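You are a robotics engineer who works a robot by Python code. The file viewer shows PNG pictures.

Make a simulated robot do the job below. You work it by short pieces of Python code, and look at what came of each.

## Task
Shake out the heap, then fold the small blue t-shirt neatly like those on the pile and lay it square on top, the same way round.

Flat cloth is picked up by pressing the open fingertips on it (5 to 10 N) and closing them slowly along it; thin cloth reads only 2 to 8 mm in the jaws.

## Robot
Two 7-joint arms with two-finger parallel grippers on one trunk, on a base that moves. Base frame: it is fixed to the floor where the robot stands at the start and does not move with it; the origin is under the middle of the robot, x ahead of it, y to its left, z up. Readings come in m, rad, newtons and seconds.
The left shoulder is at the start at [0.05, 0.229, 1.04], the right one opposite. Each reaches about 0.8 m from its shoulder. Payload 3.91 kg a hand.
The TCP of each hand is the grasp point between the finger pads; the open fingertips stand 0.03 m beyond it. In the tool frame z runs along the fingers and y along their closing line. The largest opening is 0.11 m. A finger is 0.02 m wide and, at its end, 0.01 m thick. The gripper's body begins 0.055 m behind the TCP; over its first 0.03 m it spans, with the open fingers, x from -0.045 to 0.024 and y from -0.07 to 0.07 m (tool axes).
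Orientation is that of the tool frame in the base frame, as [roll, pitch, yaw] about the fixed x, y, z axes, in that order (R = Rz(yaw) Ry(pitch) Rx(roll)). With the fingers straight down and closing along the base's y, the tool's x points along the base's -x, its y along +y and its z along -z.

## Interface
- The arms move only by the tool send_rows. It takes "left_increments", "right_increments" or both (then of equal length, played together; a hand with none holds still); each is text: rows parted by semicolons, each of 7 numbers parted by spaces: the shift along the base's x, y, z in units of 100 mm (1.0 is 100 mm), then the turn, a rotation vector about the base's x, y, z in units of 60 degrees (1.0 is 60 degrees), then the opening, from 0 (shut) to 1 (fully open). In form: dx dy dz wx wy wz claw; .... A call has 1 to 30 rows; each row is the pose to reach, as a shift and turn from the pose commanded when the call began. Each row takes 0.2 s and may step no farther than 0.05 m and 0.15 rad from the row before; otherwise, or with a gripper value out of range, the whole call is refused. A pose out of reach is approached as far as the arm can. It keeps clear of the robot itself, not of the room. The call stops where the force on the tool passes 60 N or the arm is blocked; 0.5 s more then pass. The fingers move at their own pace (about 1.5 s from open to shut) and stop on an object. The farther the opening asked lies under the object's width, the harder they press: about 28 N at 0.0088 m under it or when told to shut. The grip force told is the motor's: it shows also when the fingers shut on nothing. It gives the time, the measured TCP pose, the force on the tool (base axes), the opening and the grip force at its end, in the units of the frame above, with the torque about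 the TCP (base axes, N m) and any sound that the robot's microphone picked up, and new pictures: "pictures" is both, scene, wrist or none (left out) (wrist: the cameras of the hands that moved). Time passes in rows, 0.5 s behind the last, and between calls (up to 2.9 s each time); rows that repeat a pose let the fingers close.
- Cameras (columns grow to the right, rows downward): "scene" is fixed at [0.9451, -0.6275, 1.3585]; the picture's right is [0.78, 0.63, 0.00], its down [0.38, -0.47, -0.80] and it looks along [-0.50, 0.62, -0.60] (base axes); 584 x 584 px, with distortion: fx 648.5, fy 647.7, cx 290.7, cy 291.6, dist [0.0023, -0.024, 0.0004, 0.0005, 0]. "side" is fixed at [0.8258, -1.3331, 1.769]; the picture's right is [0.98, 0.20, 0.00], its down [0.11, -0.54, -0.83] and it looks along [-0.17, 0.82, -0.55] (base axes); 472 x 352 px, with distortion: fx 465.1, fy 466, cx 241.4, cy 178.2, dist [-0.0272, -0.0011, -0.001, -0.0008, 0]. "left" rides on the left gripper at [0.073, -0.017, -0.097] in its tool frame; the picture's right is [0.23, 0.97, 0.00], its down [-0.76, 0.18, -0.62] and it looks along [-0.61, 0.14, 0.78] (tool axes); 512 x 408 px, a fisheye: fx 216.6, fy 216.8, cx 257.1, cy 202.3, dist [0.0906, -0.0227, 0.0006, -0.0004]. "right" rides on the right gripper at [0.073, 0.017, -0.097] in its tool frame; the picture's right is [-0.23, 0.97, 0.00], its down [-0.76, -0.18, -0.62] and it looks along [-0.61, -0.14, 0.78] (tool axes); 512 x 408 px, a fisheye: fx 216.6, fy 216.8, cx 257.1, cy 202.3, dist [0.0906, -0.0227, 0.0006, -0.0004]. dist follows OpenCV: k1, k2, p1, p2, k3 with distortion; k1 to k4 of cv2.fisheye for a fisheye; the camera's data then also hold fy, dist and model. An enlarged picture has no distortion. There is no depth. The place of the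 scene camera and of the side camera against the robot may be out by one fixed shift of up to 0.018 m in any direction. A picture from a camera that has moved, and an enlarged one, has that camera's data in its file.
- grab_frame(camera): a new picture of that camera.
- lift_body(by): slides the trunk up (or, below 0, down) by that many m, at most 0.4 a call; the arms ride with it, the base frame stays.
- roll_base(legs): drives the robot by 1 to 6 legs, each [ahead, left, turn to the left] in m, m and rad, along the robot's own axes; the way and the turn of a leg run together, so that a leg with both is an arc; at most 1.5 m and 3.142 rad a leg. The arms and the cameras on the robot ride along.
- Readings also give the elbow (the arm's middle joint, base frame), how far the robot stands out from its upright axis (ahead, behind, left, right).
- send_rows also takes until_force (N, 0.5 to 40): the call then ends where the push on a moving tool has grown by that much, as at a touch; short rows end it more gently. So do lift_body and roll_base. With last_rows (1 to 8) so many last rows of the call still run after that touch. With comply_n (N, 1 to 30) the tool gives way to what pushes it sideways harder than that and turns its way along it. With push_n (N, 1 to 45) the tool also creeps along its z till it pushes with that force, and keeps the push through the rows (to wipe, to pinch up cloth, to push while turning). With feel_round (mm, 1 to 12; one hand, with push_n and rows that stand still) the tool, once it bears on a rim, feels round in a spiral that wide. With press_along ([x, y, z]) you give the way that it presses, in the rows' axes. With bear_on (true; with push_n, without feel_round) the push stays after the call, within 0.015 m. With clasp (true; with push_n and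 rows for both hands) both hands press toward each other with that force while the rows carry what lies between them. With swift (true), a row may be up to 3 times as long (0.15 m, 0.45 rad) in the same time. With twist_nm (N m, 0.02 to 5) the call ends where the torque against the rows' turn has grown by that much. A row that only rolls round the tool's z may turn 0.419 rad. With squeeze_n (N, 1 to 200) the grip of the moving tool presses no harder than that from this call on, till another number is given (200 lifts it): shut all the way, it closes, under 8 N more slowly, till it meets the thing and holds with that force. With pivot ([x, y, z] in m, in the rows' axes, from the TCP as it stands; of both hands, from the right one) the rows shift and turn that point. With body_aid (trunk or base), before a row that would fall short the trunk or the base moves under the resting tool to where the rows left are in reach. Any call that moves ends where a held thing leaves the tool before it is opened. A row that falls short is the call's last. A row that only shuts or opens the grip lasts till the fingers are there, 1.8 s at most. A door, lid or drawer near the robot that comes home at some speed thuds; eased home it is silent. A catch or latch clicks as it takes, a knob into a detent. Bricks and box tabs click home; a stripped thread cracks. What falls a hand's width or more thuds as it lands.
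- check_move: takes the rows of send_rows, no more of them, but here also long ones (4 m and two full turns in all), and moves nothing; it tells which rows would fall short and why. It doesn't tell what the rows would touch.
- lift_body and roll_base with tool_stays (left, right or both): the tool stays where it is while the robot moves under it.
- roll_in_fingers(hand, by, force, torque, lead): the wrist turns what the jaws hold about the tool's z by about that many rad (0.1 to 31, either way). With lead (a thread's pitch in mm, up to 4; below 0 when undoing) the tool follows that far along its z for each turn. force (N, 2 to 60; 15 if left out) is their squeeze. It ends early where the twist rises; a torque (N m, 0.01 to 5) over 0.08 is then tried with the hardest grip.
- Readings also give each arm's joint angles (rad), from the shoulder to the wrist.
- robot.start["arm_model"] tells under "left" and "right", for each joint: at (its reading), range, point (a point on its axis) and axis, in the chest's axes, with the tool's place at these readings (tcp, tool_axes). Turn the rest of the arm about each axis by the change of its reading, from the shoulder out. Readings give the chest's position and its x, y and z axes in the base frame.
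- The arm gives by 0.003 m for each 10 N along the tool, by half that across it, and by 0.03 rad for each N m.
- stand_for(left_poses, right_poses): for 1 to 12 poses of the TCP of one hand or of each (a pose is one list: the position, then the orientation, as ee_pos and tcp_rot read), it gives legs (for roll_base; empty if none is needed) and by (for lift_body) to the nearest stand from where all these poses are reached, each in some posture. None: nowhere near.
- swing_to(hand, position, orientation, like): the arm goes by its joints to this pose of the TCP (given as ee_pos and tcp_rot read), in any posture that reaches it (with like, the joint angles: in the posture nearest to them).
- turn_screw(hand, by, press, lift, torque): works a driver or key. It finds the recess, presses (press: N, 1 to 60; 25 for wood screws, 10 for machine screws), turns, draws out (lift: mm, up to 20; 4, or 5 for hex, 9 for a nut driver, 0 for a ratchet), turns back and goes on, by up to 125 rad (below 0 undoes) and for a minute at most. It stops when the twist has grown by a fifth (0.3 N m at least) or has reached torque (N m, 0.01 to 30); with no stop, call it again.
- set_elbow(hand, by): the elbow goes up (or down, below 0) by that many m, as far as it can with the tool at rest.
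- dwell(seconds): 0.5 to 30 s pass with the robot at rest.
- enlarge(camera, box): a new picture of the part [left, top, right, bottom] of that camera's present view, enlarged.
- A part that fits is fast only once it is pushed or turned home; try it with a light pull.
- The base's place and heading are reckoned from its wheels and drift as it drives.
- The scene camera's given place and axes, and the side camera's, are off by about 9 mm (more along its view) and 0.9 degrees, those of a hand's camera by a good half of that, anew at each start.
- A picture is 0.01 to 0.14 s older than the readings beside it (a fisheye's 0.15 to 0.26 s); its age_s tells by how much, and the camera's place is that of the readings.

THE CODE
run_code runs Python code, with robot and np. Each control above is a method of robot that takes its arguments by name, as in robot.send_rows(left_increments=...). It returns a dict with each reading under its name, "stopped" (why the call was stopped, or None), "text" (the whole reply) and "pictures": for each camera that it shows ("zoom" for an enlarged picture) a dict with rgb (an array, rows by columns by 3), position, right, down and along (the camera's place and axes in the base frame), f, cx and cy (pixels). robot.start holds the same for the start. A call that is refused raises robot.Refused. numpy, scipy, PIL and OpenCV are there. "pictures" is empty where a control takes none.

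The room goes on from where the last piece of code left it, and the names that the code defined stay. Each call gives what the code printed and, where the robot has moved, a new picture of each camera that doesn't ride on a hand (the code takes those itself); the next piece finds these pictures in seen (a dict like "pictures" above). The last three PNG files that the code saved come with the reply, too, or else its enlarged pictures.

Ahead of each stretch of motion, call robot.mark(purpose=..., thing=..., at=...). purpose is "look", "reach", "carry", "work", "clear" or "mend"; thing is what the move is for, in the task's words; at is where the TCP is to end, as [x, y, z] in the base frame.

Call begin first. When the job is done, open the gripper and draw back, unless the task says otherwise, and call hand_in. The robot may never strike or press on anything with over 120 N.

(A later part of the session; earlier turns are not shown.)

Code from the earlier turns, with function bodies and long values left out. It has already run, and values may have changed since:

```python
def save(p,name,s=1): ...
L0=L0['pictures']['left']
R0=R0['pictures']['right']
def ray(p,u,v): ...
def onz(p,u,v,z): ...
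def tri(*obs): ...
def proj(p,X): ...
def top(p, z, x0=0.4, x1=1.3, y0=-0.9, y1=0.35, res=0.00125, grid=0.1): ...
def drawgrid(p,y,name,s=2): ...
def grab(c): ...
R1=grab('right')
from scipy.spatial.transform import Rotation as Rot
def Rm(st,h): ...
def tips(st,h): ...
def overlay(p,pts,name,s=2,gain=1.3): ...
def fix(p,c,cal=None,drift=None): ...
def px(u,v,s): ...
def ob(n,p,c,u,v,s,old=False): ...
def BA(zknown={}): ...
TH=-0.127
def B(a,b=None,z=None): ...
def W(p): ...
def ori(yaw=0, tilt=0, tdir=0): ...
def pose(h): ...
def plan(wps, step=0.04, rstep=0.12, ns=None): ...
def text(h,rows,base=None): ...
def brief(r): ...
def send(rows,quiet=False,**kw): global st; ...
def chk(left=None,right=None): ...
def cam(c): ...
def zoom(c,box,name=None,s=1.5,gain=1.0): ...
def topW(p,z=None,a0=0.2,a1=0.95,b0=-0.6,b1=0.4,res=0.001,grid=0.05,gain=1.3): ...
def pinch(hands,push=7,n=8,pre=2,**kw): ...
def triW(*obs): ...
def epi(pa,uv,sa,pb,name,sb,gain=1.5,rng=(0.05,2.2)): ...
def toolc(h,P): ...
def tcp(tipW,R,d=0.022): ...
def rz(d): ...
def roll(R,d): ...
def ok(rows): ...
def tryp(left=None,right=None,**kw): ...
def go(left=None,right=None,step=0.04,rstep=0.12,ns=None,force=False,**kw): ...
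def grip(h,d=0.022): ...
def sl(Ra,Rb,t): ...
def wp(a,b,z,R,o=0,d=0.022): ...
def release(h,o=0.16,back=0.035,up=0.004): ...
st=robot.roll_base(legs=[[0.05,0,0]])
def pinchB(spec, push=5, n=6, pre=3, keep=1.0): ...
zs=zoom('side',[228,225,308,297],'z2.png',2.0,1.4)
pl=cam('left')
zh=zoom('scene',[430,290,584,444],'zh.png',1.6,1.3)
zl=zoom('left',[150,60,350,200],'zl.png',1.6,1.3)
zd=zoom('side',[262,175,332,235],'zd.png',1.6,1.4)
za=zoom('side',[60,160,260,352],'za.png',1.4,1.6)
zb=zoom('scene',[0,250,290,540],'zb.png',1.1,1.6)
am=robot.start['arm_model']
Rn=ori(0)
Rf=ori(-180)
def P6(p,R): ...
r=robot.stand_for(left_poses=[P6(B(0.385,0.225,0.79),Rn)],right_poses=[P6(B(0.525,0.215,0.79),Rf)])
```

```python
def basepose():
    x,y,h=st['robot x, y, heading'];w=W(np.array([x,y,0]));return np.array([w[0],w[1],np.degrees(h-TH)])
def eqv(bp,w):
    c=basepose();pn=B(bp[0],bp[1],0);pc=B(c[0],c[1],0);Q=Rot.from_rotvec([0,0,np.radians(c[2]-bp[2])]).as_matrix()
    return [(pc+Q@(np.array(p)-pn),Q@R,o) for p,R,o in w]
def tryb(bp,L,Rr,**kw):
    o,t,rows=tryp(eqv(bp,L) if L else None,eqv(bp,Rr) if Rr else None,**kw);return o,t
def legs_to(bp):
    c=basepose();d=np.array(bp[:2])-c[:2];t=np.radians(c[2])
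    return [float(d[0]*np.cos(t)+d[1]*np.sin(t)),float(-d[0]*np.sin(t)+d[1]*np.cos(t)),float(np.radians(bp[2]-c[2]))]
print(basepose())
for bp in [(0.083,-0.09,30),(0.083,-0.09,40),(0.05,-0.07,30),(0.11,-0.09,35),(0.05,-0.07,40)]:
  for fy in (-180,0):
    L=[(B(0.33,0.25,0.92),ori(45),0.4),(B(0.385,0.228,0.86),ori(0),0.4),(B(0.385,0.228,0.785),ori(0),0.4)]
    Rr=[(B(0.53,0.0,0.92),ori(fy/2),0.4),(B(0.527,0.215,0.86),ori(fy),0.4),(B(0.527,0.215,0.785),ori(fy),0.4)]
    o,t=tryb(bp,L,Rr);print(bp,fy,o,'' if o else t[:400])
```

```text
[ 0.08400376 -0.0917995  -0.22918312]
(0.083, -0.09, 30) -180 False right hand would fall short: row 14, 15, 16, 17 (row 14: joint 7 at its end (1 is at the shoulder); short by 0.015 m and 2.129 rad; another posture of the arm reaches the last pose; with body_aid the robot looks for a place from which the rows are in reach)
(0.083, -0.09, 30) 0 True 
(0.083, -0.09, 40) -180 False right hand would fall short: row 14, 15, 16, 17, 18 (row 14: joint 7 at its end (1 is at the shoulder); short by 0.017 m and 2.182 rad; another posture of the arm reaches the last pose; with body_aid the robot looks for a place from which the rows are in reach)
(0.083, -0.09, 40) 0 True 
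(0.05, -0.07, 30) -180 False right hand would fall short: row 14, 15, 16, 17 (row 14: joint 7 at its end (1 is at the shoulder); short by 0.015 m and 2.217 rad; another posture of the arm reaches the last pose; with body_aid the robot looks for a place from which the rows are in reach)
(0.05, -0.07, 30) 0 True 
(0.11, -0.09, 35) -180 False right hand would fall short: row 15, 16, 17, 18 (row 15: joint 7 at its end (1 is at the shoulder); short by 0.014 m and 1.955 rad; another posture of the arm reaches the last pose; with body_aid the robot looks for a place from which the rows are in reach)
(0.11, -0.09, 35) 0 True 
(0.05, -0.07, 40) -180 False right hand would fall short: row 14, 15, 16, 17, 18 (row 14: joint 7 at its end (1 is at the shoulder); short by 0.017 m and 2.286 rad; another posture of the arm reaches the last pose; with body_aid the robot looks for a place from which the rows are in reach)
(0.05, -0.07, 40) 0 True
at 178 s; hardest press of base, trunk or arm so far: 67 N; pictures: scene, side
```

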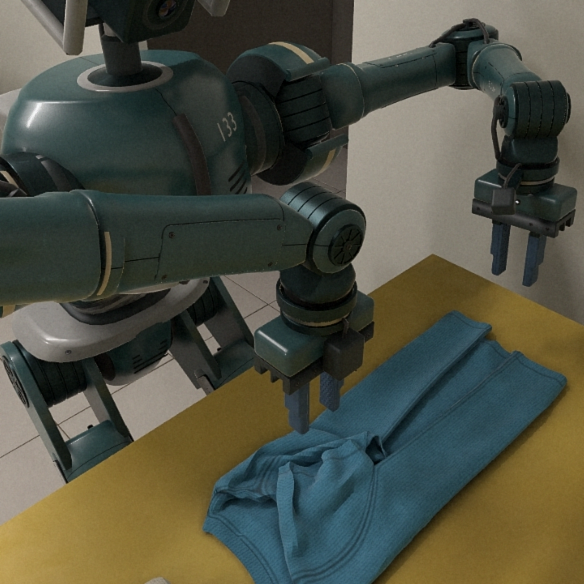

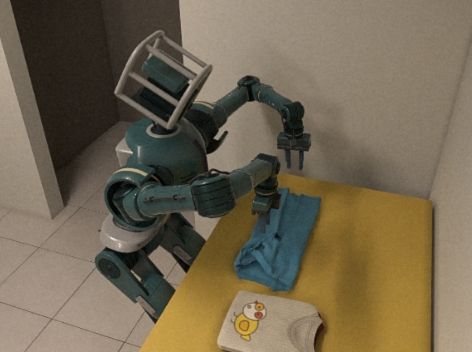

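```python
def text(h,rows):
    p0,R0=CMD(h) if 'CMD' in globals() else pose(h)
    out=[];prev=np.zeros(3)
    for p,R,o in rows:
        rv=Rot.from_matrix(R@R0.T).as_rotvec();n=np.linalg.norm(rv)
        if n>1e-6:
            alt=rv-2*np.pi*rv/n
            if np.linalg.norm(alt-prev)<np.linalg.norm(rv-prev): rv=alt
        prev=rv
        out.append(' '.join('%.4f'%x for x in [*((np.array(p)-p0)/0.1),*(rv/np.radians(60)),o]))
    return '; '.join(out)
text_new=text
```

```text
at 178 s; hardest press of base, trunk or arm so far: 67 N; pictures: none, as the robot has not moved
```

```python
def text(h,rows,base=None):
    p0,R0=pose(h) if base is None else base
    out=[];prev=np.zeros(3)
    for p,R,o in rows:
        rv=Rot.from_matrix(R@R0.T).as_rotvec();n=np.linalg.norm(rv)
        if n>1e-6:
            alt=rv-2*np.pi*rv/n
            if np.linalg.norm(alt-prev)<np.linalg.norm(rv-prev): rv=alt
        prev=rv
        out.append(' '.join('%.4f'%x for x in [*((np.array(p)-p0)/0.1),*(rv/np.radians(60)),np.clip(o,0,1)]))
    return '; '.join(out)
def hemL(bp): return eqv(bp,[(B(0.36,0.24,0.90),ori(140),0.4),(B(0.385,0.228,0.86),ori(180),0.4),(B(0.385,0.228,0.785),ori(180),0.4)])
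def hemR(bp): return eqv(bp,[(B(0.53,0.0,0.92),ori(-90),0.4),(B(0.527,0.215,0.86),ori(-180),0.4),(B(0.527,0.215,0.785),ori(-180),0.4)])
for bp in [(0.083,-0.09,25),(0.083,-0.09,30),(0.083,-0.09,40),(0.05,-0.07,30),(0.11,-0.09,30)]:
    o,t,_=tryp(hemL(bp),hemR(bp));print(bp,o,'' if o else t[:400])
    if o:
        L=hemL(bp)+eqv(bp,[wp(0.385,0.16,0.89,ori(180,10,90))]);Rr=hemR(bp)+eqv(bp,[wp(0.527,0.15,0.89,ori(-180,10,90))])
        for db in (0.25,0.33):
            b2=(bp[0],bp[1]-db,bp[2])
            L2=L+eqv(b2,[wp(0.385,-0.20,0.772,ori(180,38,90))]);R2=Rr+eqv(b2,[wp(0.527,-0.21,0.772,ori(-180,38,90))])
            o,t,_=tryp(L2,R2);print('   ',b2,o,'' if o else t[:400])
```

```text
(0.083, -0.09, 25) True 
    (0.083, -0.33999999999999997, 25) True 
    (0.083, -0.42000000000000004, 25) True 
(0.083, -0.09, 30) True 
    (0.083, -0.33999999999999997, 30) True 
    (0.083, -0.42000000000000004, 30) True 
(0.083, -0.09, 40) True 
    (0.083, -0.33999999999999997, 40) True 
    (0.083, -0.42000000000000004, 40) True 
(0.05, -0.07, 30) True 
    (0.05, -0.32, 30) True 
    (0.05, -0.4, 30) True 
(0.11, -0.09, 30) True 
    (0.11, -0.33999999999999997, 30) True 
    (0.11, -0.42000000000000004, 30) True
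at 178 s; hardest press of base, trunk or arm so far: 67 N; pictures: scene, side
```

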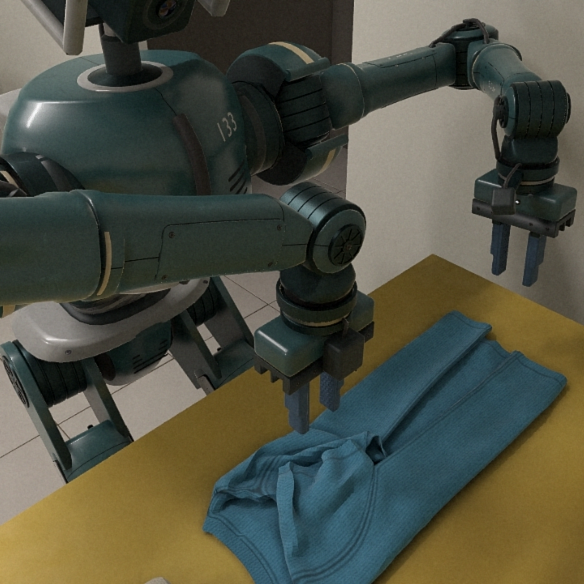

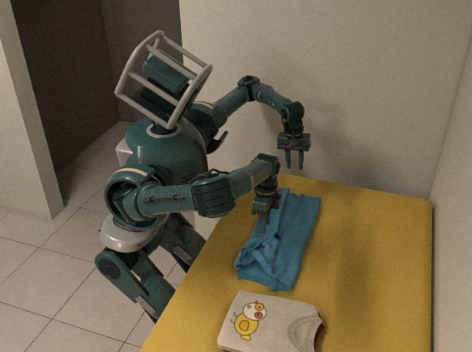

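```python
robot.mark(purpose='work',thing='small blue t-shirt: pat the sleeves flat',at=list(B(0.384,-0.116,0.798)))
R=ori(0)
r=go(right=[(B(0.386,-0.116,0.845),R,0.3),(B(0.384,-0.116,0.812),R,0.3)],step=0.025,quiet=True)
r=go(right=[(B(0.384,-0.116,0.794),R,0.3)],step=0.006,until_force=6)
z=zoom('scene',[170,380,430,584],'z1.png',1.6,1.3)
```

```text
t=180.5 stopped=None
 left W[0.4405 0.235  0.9004] gap 0.0333 grip 0.1 F[-0.2, -0.5, 0.0] elbowW[0.21 0.44 1.06] q[ 1.96  1.39 -1.79  2.21 -1.49  1.6  -0.75]
 right W[ 0.384  -0.1157  0.795 ] gap 0.0330 grip 0.0 F[-0.6, 0.4, 4.4] elbowW[ 0.42 -0.37  1.14] q[ 1.94  0.22 -2.09  2.14 -1.47  1.02 -1.36]
 chest [ 0.083 -0.09   1.037]
right joints allow a turn about the tool's z of: [5.236, -1.571]
hardest press of base, trunk or arm so far: 67 N
stops so far: 1
at 181 s; hardest press of base, trunk or arm so far: 67 N; pictures: scene, side, z1.png
```

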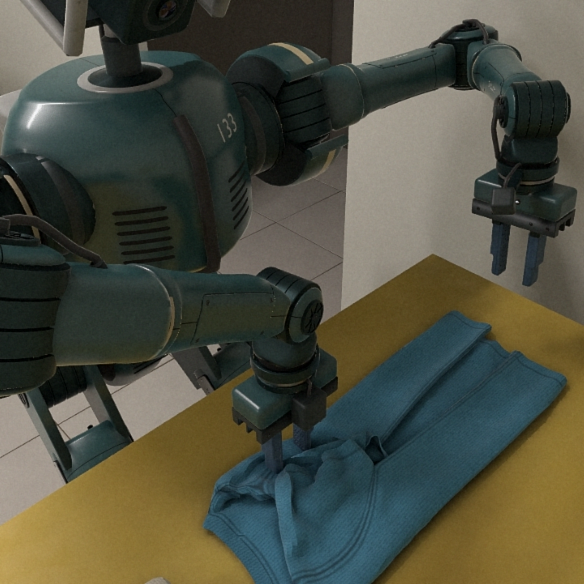

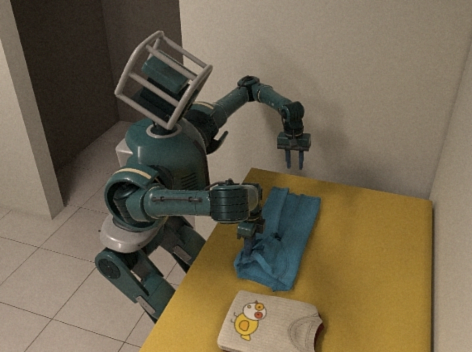

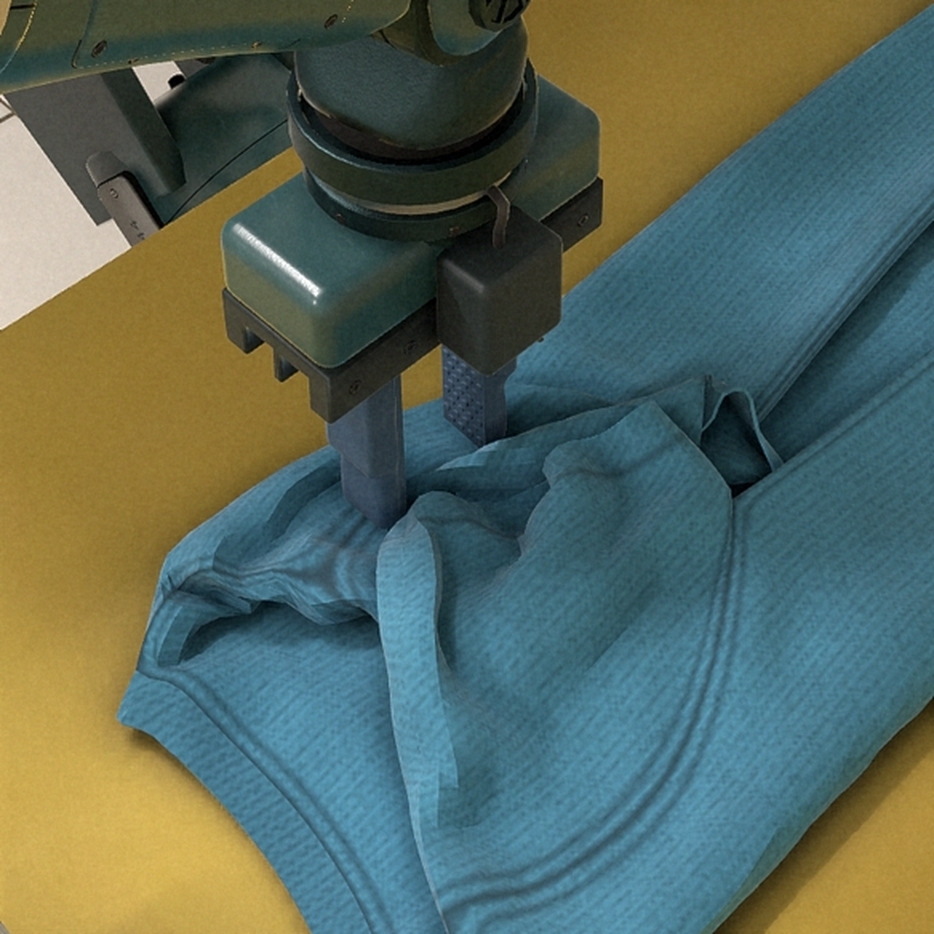

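```python
robot.mark(purpose='work',thing='small blue t-shirt: pat the cuffs flat',at=list(B(0.436,-0.07,0.797)))
R=ori(-20)
r=go(right=[(B(0.388,-0.113,0.828),ori(-2),0.3),(B(0.432,-0.075,0.832),R,0.28),(B(0.436,-0.071,0.812),R,0.28),(B(0.436,-0.071,0.797),R,0.28)],step=0.02)
z=zoom('scene',[170,380,430,584],'z0.png',1.6,1.3)
robot.mark(purpose='reach',thing='small blue t-shirt: hem corners',at=list(B(0.527,0.215,0.80)))
# hands go to where the base's turn will bring them near the hem
bp=(0.083,-0.09,30)
print(eqv(bp,[(B(0.385,0.228,0.88),ori(180),0.4)])[0][0], W(eqv(bp,[(B(0.385,0.228,0.88),ori(180),0.4)])[0][0]),W(eqv(bp,[(B(0.527,0.215,0.88),ori(180),0.4)])[0][0]))
```

```text
t=182.7 stopped=None
 left W[0.4405 0.235  0.9004] gap 0.0333 grip 0.1 F[0.3, -0.5, -0.1] elbowW[0.2  0.44 1.06] q[ 1.96  1.39 -1.79  2.21 -1.49  1.6  -0.75]
 right W[ 0.4367 -0.0706  0.7963] gap 0.0300 grip 0.0 F[-0.5, -0.4, 3.5] elbowW[ 0.43 -0.33  1.13] q[ 1.91  0.1  -2.06  1.87 -1.35  1.05 -1.18]
 chest [ 0.083 -0.09   1.036]
right joints allow a turn about the tool's z of: [4.538, -1.745]
hardest press of base, trunk or arm so far: 67 N
stops so far: 1
[ 0.77698571 -0.12080304  0.88      ] [0.50513685 0.03092609 0.88      ] [ 0.62128249 -0.05179748  0.88      ]
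at 183 s; hardest press of base, trunk or arm so far: 67 N; pictures: scene, side, z0.png
```

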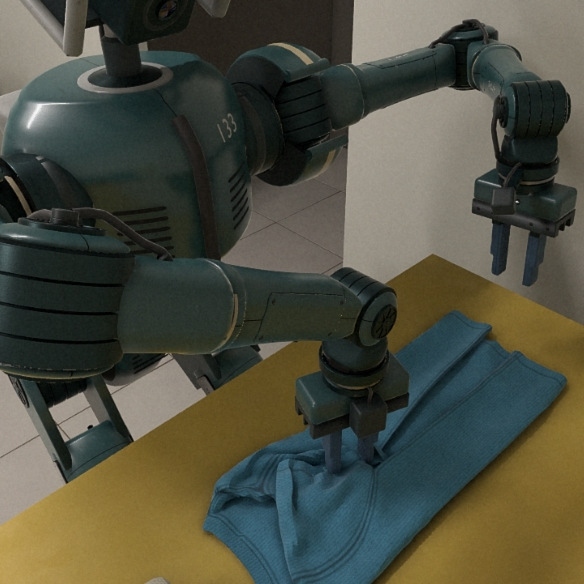

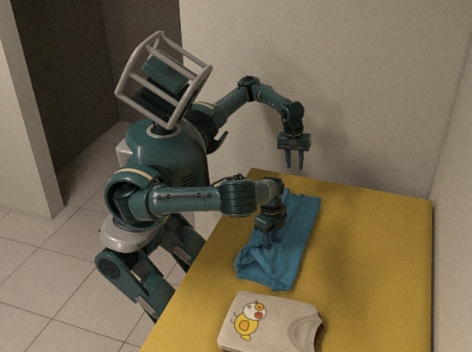

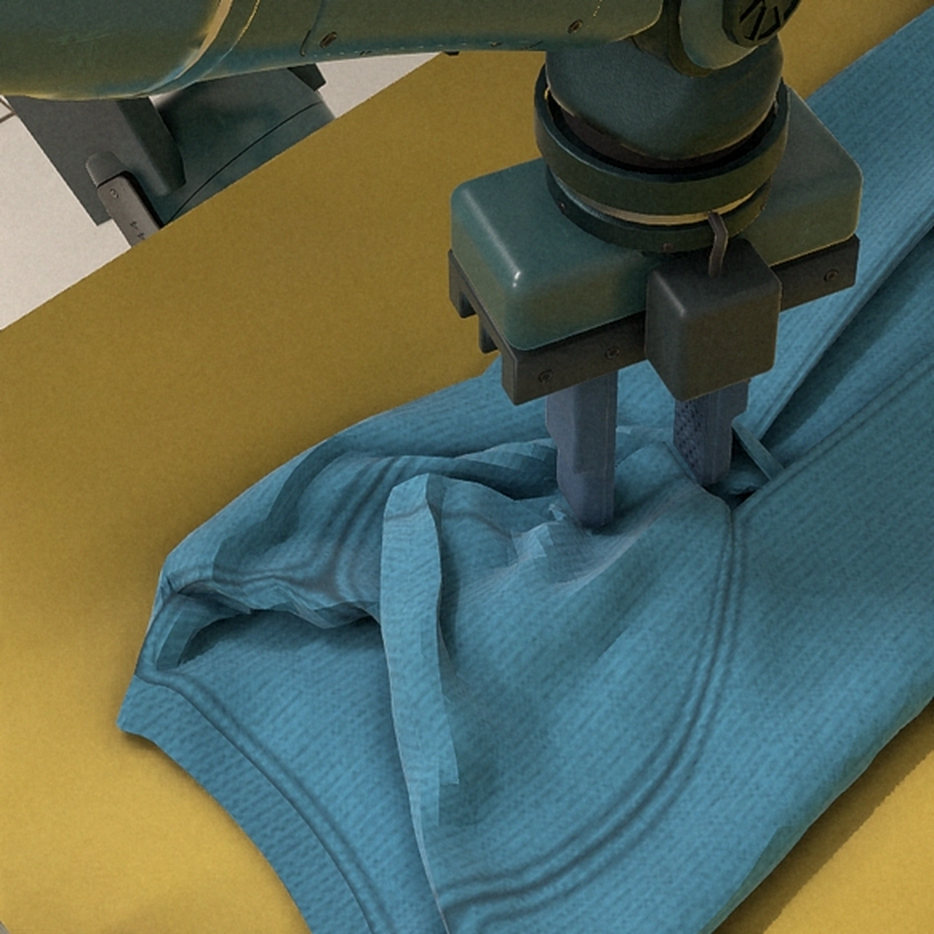

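```python
bp=(0.083,-0.09,30)
tgt=eqv(bp,[(B(0.53,0.20,0.865),ori(-180),0.39)])[0]
L=[(B(0.435,0.235,0.897),ori(95,4,0),0.3),(B(0.41,0.232,0.88),ori(138),0.35),(B(0.385,0.23,0.865),ori(180),0.39)]
Rr=[(B(0.44,-0.071,0.845),ori(-24),0.3),(B(0.53,-0.068,0.875),ori(-115),0.35),tgt]
r=go(left=L,right=Rr,step=0.03,rstep=0.25,swift=True)
lg=legs_to(bp);print(lg)
if not r['stopped'] and W(r['left_elbow'])[1]<0.46:
    st=robot.roll_base(legs=[[0,0,lg[2]]],tool_stays='left');brief(st);print(basepose())
pl=cam('left');pr=cam('right')
save(np.clip(pr['rgb']*1.3,0,255).astype(np.uint8),'r.png',1.6); save(np.clip(pl['rgb']*1.3,0,255).astype(np.uint8),'l.png',1.6)
zh=zoom('scene',[410,250,584,424],'zh.png',1.6,1.3)
```

```text
t=187.2 stopped=None
 left W[0.3849 0.2296 0.8646] gap 0.0423 grip 0.0 F[0.1, -0.3, -0.2] elbowW[0.18 0.45 1.04] q[ 1.87  1.49 -1.81  2.37 -1.51  1.6   0.88]
 right W[ 0.6162 -0.067   0.8646] gap 0.0420 grip 0.0 F[-0.2, 0.1, 0.5] elbowW[ 0.42 -0.28  1.14] q[ 1.94 -0.07 -2.2   1.06 -0.89  1.25  1.42]
 chest [ 0.083 -0.09   1.037]
left joints allow a turn about the tool's z of: [3.84, -2.094]
right joints allow a turn about the tool's z of: [1.745, -4.538]
hardest press of base, trunk or arm so far: 67 N
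stops so far: 1
[-0.0010109499648077458, 0.0017954711390974416, 0.5275987755982988]
t=193.5 stopped=stopped in leg 1: the robot was blocked (the scanner: something stands in the base's way); the commanded pose is now the measured one
 left W[0.3843 0.2311 0.8642] gap 0.0423 grip 0.1 F[-0.1, 0.1, -0.2] elbowW[0.16 0.43 1.09] q[ 1.82  0.9  -1.82  2.07 -1.45  1.46  0.79]
 right W[0.5743 0.1188 0.8647] gap 0.0420 grip 0.1 F[-0.1, 0.0, 0.7] elbowW[ 0.47 -0.15  1.14] q[ 1.94 -0.07 -2.2   1.06 -0.9   1.24  1.42]
 chest [ 0.083 -0.09   1.039]
hardest press of base, trunk or arm so far: 67 N
stops so far: 2
stopped in leg 1: the robot was blocked (the scanner: something stands in the base's way); the commanded pose is now the measured one
[ 0.08181508 -0.08965948 20.51188907]
at 193 s; hardest press of base, trunk or arm so far: 67 N; pictures: scene, side, r.png, l.png, zh.png
```

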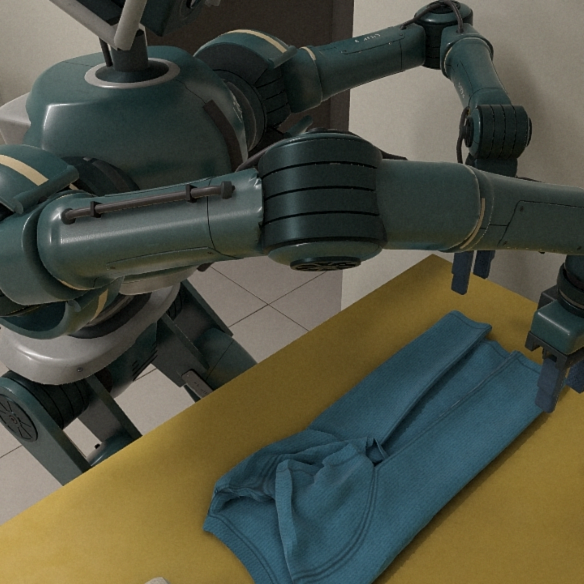

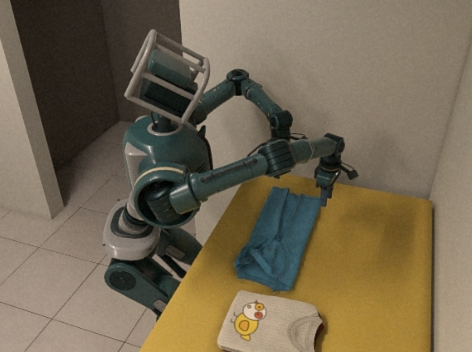

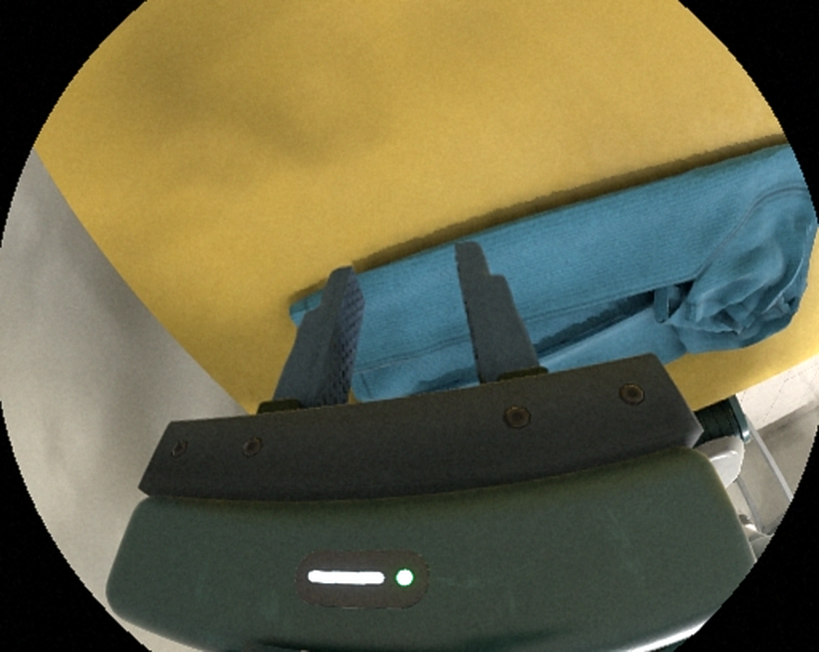

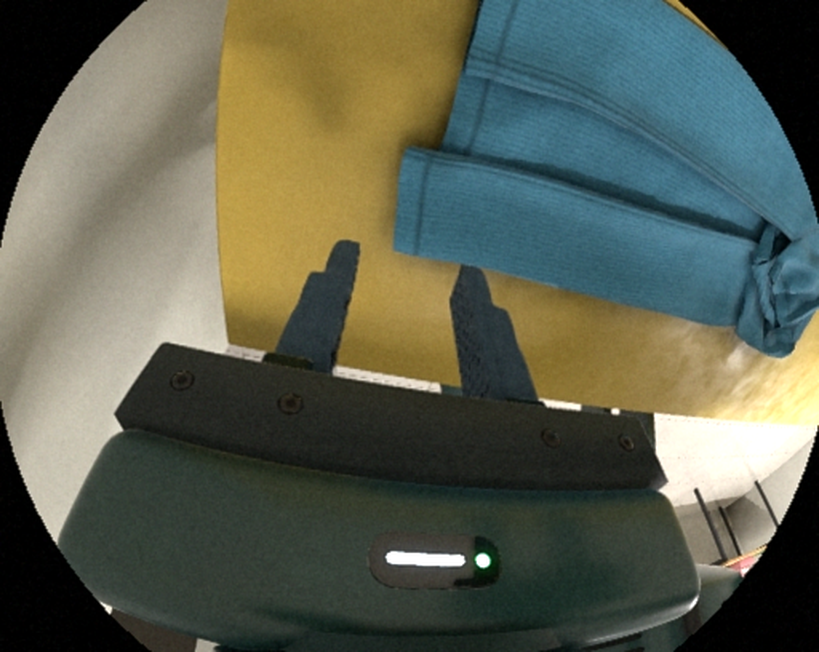

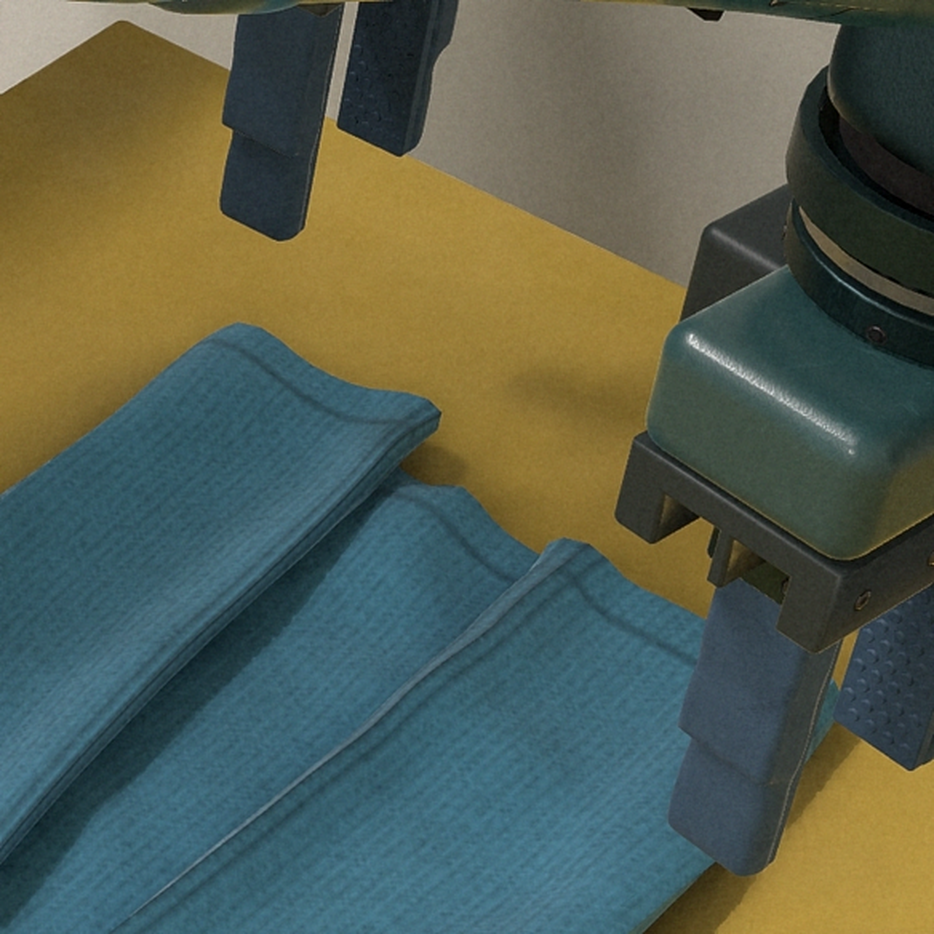

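```python
for ta in (0,4,8):
  for a,b in ((0.527,0.213),(0.520,0.213)):
    Rf=ori(-180,ta,0)
    o,t,_=tryp([(B(0.385,0.228,0.85),ori(180),0.39),(B(0.385,0.228,0.785),ori(180),0.39)],[(tcp((a,b,0.82),Rf,0.03),Rf,0.39),(tcp((a,b,0.755),Rf,0.03),Rf,0.39)])
    print(ta,a,b,o,'' if o else t[:300])
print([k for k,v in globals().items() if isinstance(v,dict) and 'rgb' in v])
save(topW(pl,z=0.75,a0=0.0,a1=1.0,b0=-1.3,b1=0.5,res=0.002,grid=0.1),'t.png')
zz=zoom('left',[380,200,512,360],'zz.png',1.5,1.0)
```

```text
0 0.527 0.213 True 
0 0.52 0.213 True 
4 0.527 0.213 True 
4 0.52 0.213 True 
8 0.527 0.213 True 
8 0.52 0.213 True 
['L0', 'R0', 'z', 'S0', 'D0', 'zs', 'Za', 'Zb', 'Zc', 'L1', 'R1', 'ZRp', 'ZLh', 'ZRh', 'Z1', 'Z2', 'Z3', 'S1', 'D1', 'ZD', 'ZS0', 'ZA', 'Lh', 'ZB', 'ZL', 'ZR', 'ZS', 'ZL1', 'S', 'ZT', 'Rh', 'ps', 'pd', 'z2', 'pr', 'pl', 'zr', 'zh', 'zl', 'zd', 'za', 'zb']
at 193 s; hardest press of base, trunk or arm so far: 67 N; pictures: scene, side, t.png, zz.png
```

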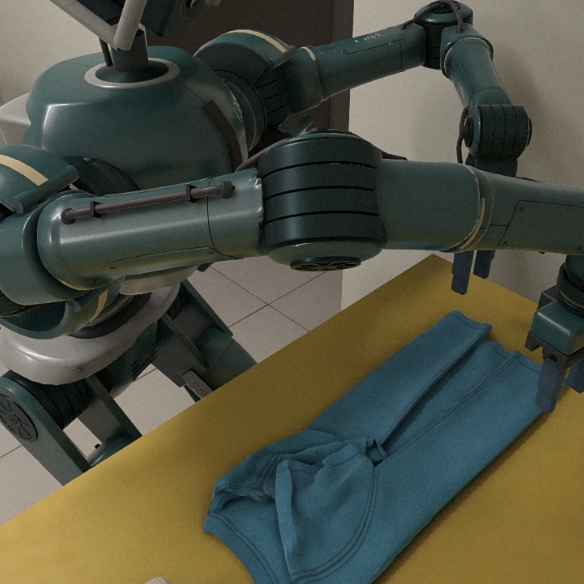

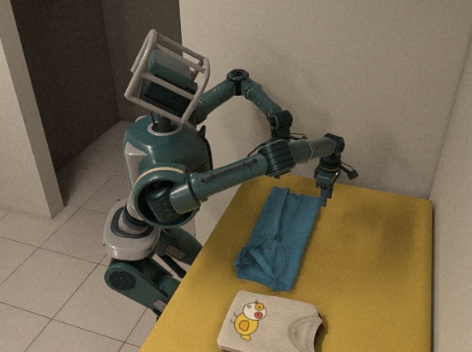

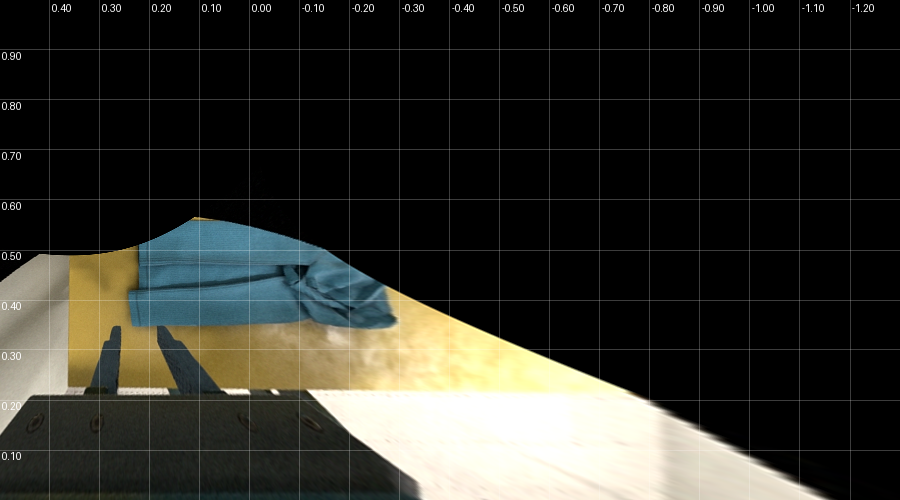

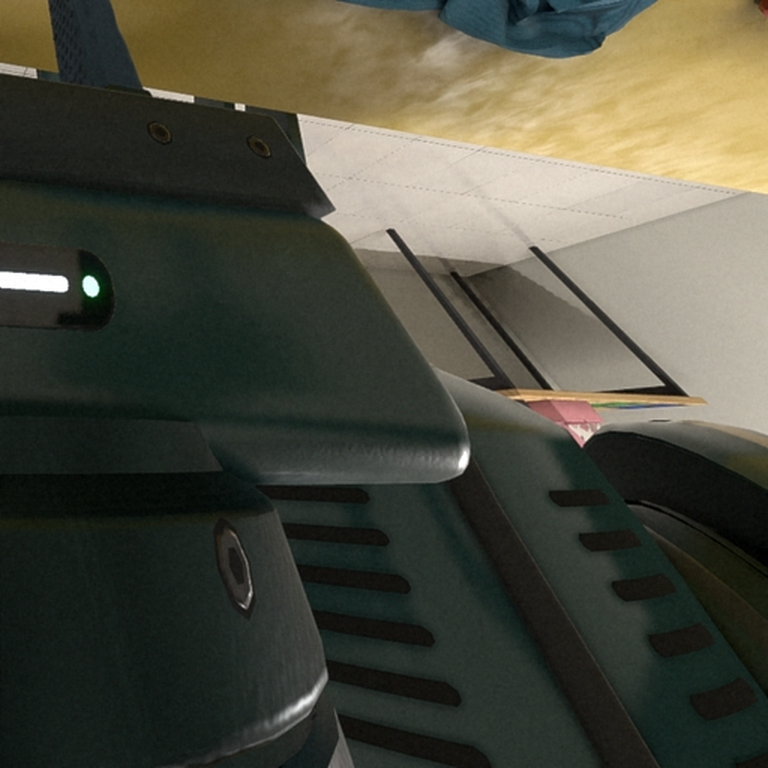

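```python
save(np.vstack([topW(R0,z=0.75,a0=0.0,a1=1.0,b0=-1.3,b1=0.5,res=0.002,grid=0.1),topW(R1,z=0.75,a0=0.0,a1=1.0,b0=-1.3,b1=0.5,res=0.002,grid=0.1)]),'t0.png')
save(np.hstack([topW(pl,z=0.767,a0=0.30,a1=0.62,b0=0.05,b1=0.32,res=0.0006),topW(pr,z=0.767,a0=0.30,a1=0.62,b0=0.05,b1=0.32,res=0.0006)]),'t.png')
save(np.hstack([np.clip(R0['rgb']*1.2,0,255).astype(np.uint8),np.clip(L0['rgb']*1.2,0,255).astype(np.uint8)]),'t1.png',1.2)
```

```text
at 193 s; hardest press of base, trunk or arm so far: 67 N; pictures: t0.png, t.png, t1.png
```

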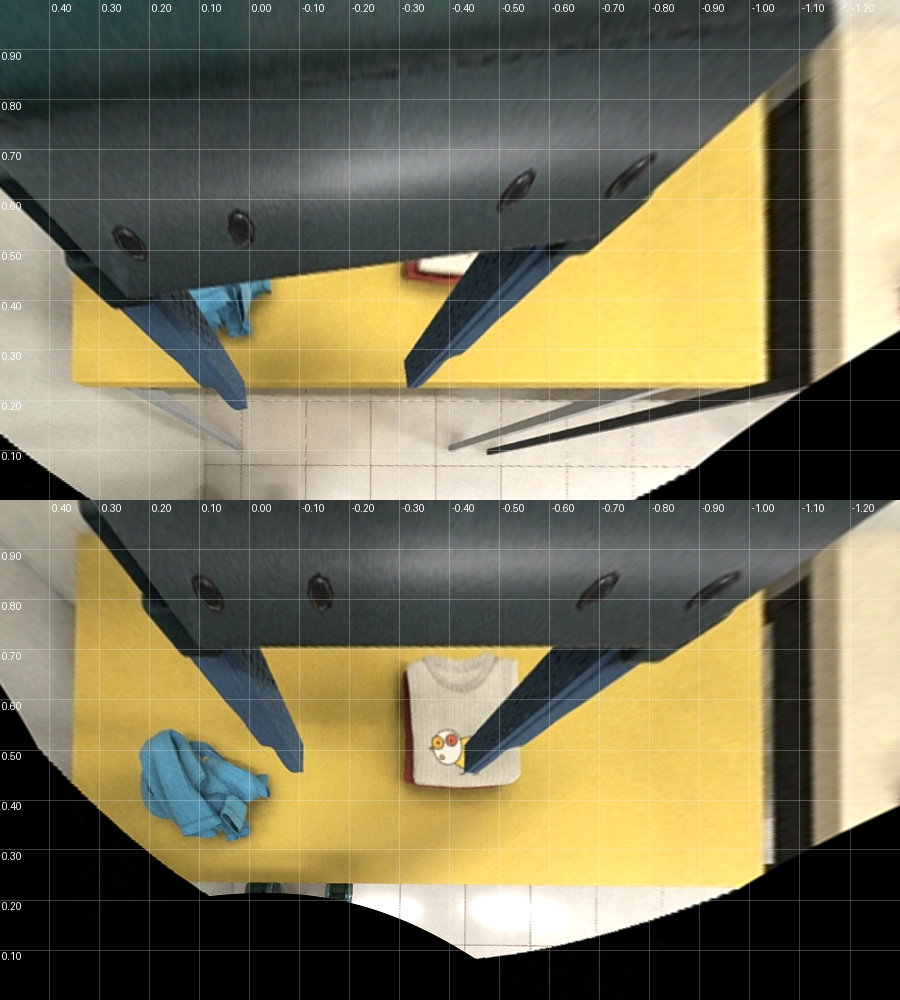

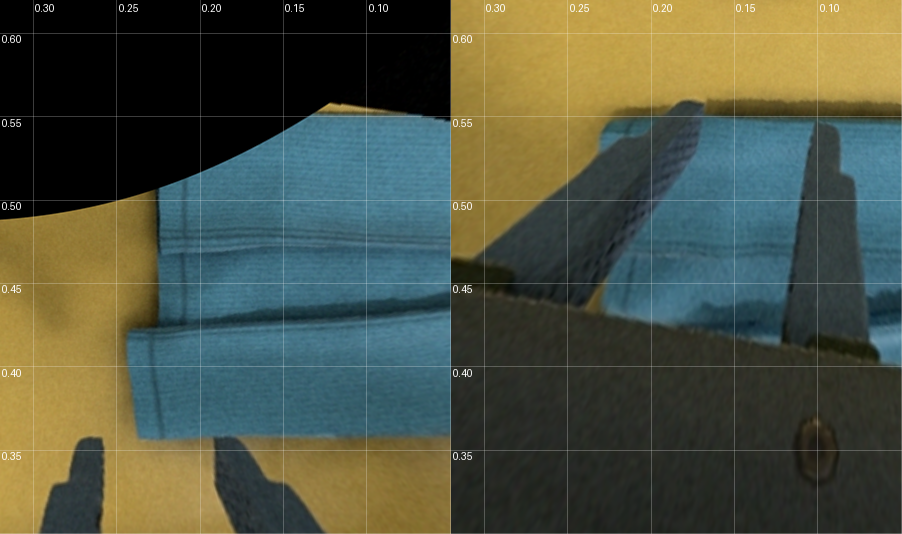

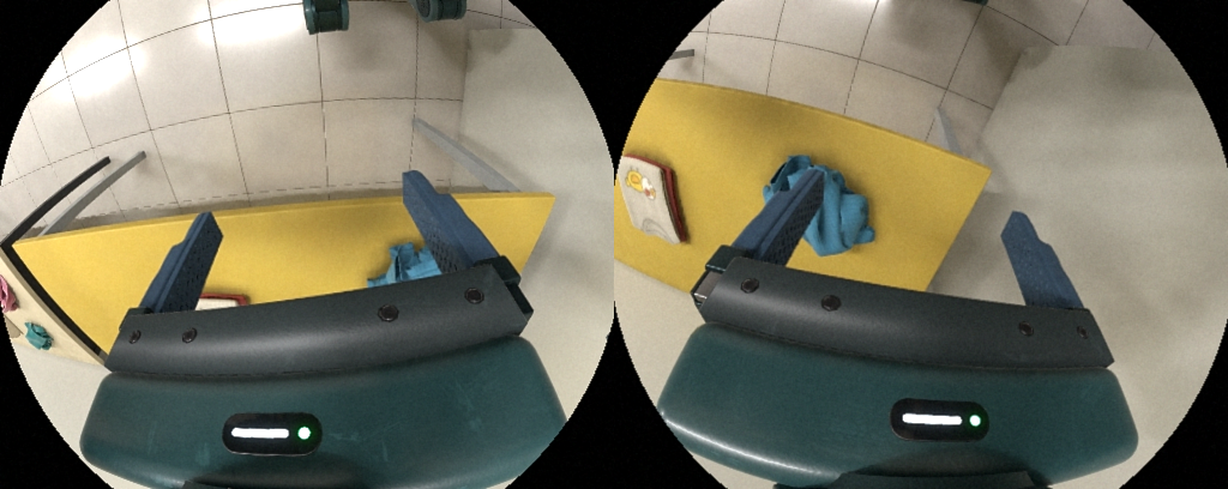

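```python
def ori2(yaw,la,lb): return ori(yaw,float(np.hypot(la,lb)),float(np.degrees(np.arctan2(lb,la))))
for s in (6,9,12):
  for l in (0,5,10,15):
    Rf=ori2(-180,l,-s);Rn=ori2(180,l,-s)
    o,t,_=tryp([wp(0.385,0.2265,0.81,Rn,0.39,0.03),wp(0.385,0.2265,0.752,Rn,0.39,0.03)],[wp(0.524,0.2185,0.81,Rf,0.39,0.03),wp(0.524,0.2185,0.752,Rf,0.39,0.03)])
    print(s,l,o,'' if o else t[:150])
```

```text
6 0 False right hand would fall short: row 3, 4, 5, 6 (row 3: joint 2 at its end (1 is at the shoulder); short by 0.007 m and 0.017 rad; no clear posture reache
6 5 False right hand would fall short: row 4, 5, 6 (row 4: joint 2 at its end (1 is at the shoulder); short by 0.013 m and 0.052 rad; no clear posture reaches t
6 10 False right hand would fall short: row 4, 5, 6 (row 4: joint 2 at its end (1 is at the shoulder); short by 0.008 m and 0.035 rad; no clear posture reaches t
6 15 False right hand would fall short: row 4, 5, 6 (row 4: joint 2 at its end (1 is at the shoulder); short by 0.004 m and 0.017 rad; no clear posture reaches t
9 0 False right hand would fall short: row 3, 4, 5, 6 (row 3: joint 2 at its end (1 is at the shoulder); short by 0.016 m and 0.035 rad; no clear posture reache
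9 5 False right hand would fall short: row 3, 4, 5, 6 (row 3: joint 2 at its end (1 is at the shoulder); short by 0.01 m and 0.017 rad; no clear posture reaches
9 10 False right hand would fall short: row 3, 4, 5, 6 (row 3: joint 2 at its end (1 is at the shoulder); short by 0.007 m and 0.017 rad; no clear posture reache
9 15 False right hand would fall short: row 3, 4, 5, 6 (row 3: joint 2 at its end (1 is at the shoulder); short by 0.005 m and 0.017 rad; no clear posture reache
12 0 False right hand would fall short: row 3, 4, 5, 6 (row 3: joint 2 at its end (1 is at the shoulder); short by 0.024 m and 0.07 rad; no clear posture reaches
12 5 False right hand would fall short: row 3, 4, 5, 6 (row 3: joint 2 at its end (1 is at the shoulder); short by 0.018 m and 0.052 rad; no clear posture reache
12 10 False right hand would fall short: row 3, 4, 5, 6 (row 3: joint 2 at its end (1 is at the shoulder); short by 0.016 m and 0.052 rad; no clear posture reache
12 15 False right hand would fall short: row 3, 4, 5, 6 (row 3: joint 2 at its end (1 is at the shoulder); short by 0.014 m and 0.052 rad; no clear posture reache
at 193 s; hardest press of base, trunk or arm so far: 67 N; pictures: scene, side
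```

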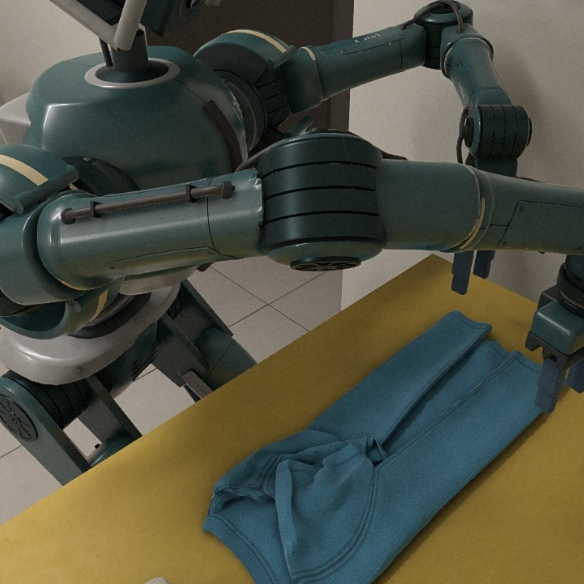

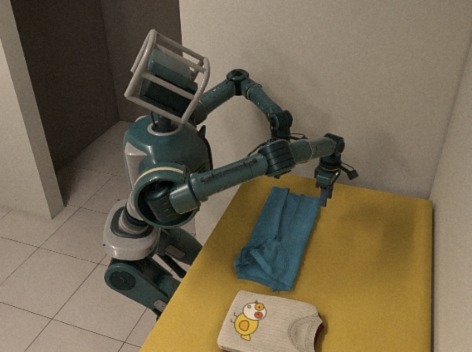

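```python
Rn=ori2(180,0,-9);Rf=ori2(-180,2,-2)
robot.mark(purpose='reach',thing='small blue t-shirt: hem corners',at=list(B(0.527,0.2185,0.795)))
L=[wp(0.383,0.2265,0.805,ori2(180,0,-6),0.39,0.03),wp(0.383,0.2265,0.782,Rn,0.39,0.03),wp(0.383,0.2265,0.762,Rn,0.39,0.03)]
Rr=[wp(0.535,0.205,0.81,ori2(-182,1,-1),0.39,0.03),wp(0.527,0.2185,0.785,Rf,0.39,0.03),wp(0.527,0.2185,0.765,Rf,0.39,0.03)]
r=go(left=L,right=Rr,step=0.025)
pl=cam('left');pr=cam('right')
save(np.clip(pr['rgb']*1.3,0,255).astype(np.uint8),'r.png',1.6); save(np.clip(pl['rgb']*1.3,0,255).astype(np.uint8),'l.png',1.6)
zh=zoom('scene',[430,270,584,424],'zh.png',1.6,1.3)
```

```text
Traceback (most recent call last):
  File "code97", line 5, in <module>
    r=go(left=L,right=Rr,step=0.025)
  File "code30", line 13, in go
    if not o and not force: raise RuntimeError(t)
                            ^^^^^^^^^^^^^^^^^^^^^
RuntimeError: right hand would fall short: row 7 (row 7: joint 2 at its end (1 is at the shoulder); short by 0.01 m and 0.0 rad; the last pose is in reach with the trunk moved by -0.05 m; with body_aid the robot looks for a place from which the rows are in reach)
at 193 s; hardest press of base, trunk or arm so far: 67 N; pictures: scene, side
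```

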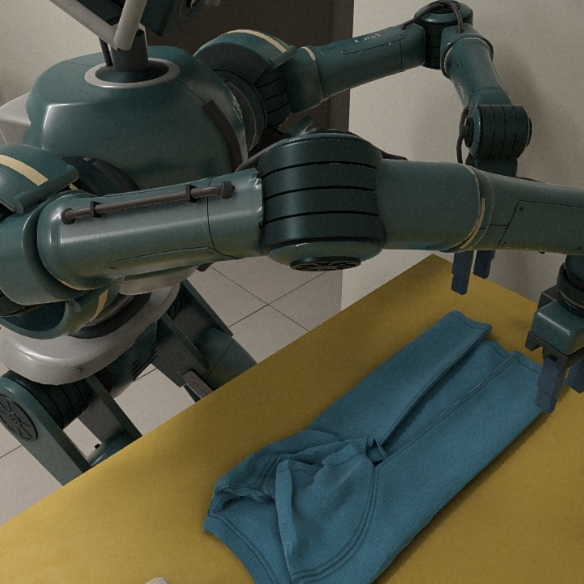

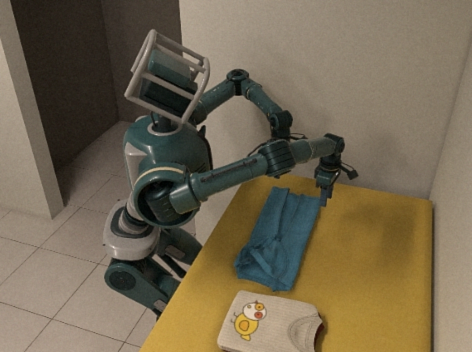

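```python
c=basepose()
for bp in [(0.11,c[1],c[2]),(0.127,c[1],c[2]),(0.14,c[1],c[2])]:
  for s in (0,6,9):
    Rf=ori2(-180,0,-s);Rn=ori2(180,0,-9)
    o,t=tryb(bp,[wp(0.383,0.2265,0.81,Rn,0.39,0.03),wp(0.383,0.2265,0.752,Rn,0.39,0.03)],[wp(0.527,0.2185,0.81,Rf,0.39,0.03),wp(0.527,0.2185,0.752,Rf,0.39,0.03)])
    print(np.round(bp,3),s,o,'' if o else t[:250])
```

```text
[ 0.11  -0.09  20.512] 0 True 
[ 0.11  -0.09  20.512] 6 False right hand would fall short: row 5, 6, 7 (row 5: joint 2 at its end (1 is at the shoulder); short by 0.011 m and 0.035 rad; no clear posture reaches the last pose from here; it does with the base 0.071 m ahead and 0.071 to the left; it does with the 
[ 0.11  -0.09  20.512] 9 False right hand would fall short: row 4, 5, 6, 7 (row 4: joint 2 at its end (1 is at the shoulder); short by 0.011 m and 0.017 rad; no clear posture reaches the last pose from here; it does with the base 0.071 m ahead and 0.071 to the left; it does with t
[ 0.127 -0.09  20.512] 0 True 
[ 0.127 -0.09  20.512] 6 False right hand would fall short: row 5, 6, 7 (row 5: joint 2 at its end (1 is at the shoulder); short by 0.008 m and 0.035 rad; no clear posture reaches the last pose from here; it does with the base 0.071 m ahead and 0.071 to the left; it does with the 
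[ 0.127 -0.09  20.512] 9 False right hand would fall short: row 4, 5, 6, 7 (row 4: joint 2 at its end (1 is at the shoulder); short by 0.008 m and 0.017 rad; no clear posture reaches the last pose from here; it does with the base 0.071 m ahead and 0.071 to the left; it does with t
[ 0.14  -0.09  20.512] 0 True 
[ 0.14  -0.09  20.512] 6 False right hand would fall short: row 5, 6, 7 (row 5: joint 2 at its end (1 is at the shoulder); short by 0.006 m and 0.017 rad; no clear posture reaches the last pose from here; it does with the base 0.0 m ahead and 0.1 to the left; it does with the tool
[ 0.14  -0.09  20.512] 9 False right hand would fall short: row 4, 5, 6, 7 (row 4: joint 2 at its end (1 is at the shoulder); short by 0.007 m and 0.017 rad; no clear posture reaches the last pose from here; it does with the base 0.0 m ahead and 0.1 to the left; it does with the t
at 193 s; hardest press of base, trunk or arm so far: 67 N; pictures: scene, side
```

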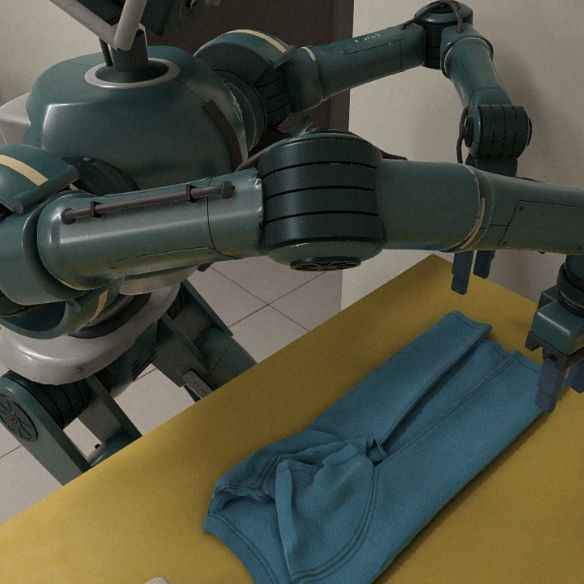

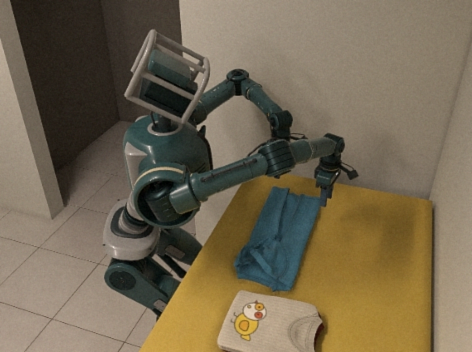

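```python
Rn=ori2(180,0,-9);Rf=ori(-180)
L=[wp(0.383,0.2265,0.805,ori2(180,0,-6),0.39,0.03),wp(0.383,0.2265,0.782,Rn,0.39,0.03),wp(0.383,0.2265,0.762,Rn,0.39,0.03)]
Rr=[wp(0.535,0.20,0.81,ori(-182),0.38,0.03),wp(0.527,0.2145,0.785,Rf,0.38,0.03),wp(0.527,0.2145,0.765,Rf,0.38,0.03)]
o,t,_=tryp(L+[wp(0.383,0.2265,0.752,Rn,0.39,0.03)],Rr+[wp(0.527,0.2145,0.752,Rf,0.38,0.03)],step=0.025);print(o,t[:300])
if o:
    r=go(left=L,right=Rr,step=0.025)
    pl=cam('left');pr=cam('right')
    save(np.clip(pr['rgb']*1.3,0,255).astype(np.uint8),'r.png',1.6); save(np.clip(pl['rgb']*1.3,0,255).astype(np.uint8),'l.png',1.6)
    zh=zoom('scene',[430,270,584,424],'zh.png',1.6,1.3)
```

```text
True every row is in reach
t=195.3 stopped=None
 left W[0.3826 0.2312 0.7932] gap 0.0423 grip 0.0 F[-1.0, 0.3, 6.1] elbowW[0.15 0.44 1.05] q[ 1.64  0.95 -1.85  2.02 -1.51  1.25  0.68]
 right W[0.5261 0.2143 0.7957] gap 0.0420 grip 0.0 F[-0.1, -0.2, 0.6] elbowW[ 0.42 -0.06  1.04] q[ 1.63 -0.4  -2.07  0.58 -1.09  1.34  1.27]
 chest [ 0.082 -0.09   1.039]
left joints allow a turn about the tool's z of: [3.665, -2.269]
right joints allow a turn about the tool's z of: [1.745, -4.189]
hardest press of base, trunk or arm so far: 67 N
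stops so far: 2
at 195 s; hardest press of base, trunk or arm so far: 67 N; pictures: scene, side, r.png, l.png, zh.png
```

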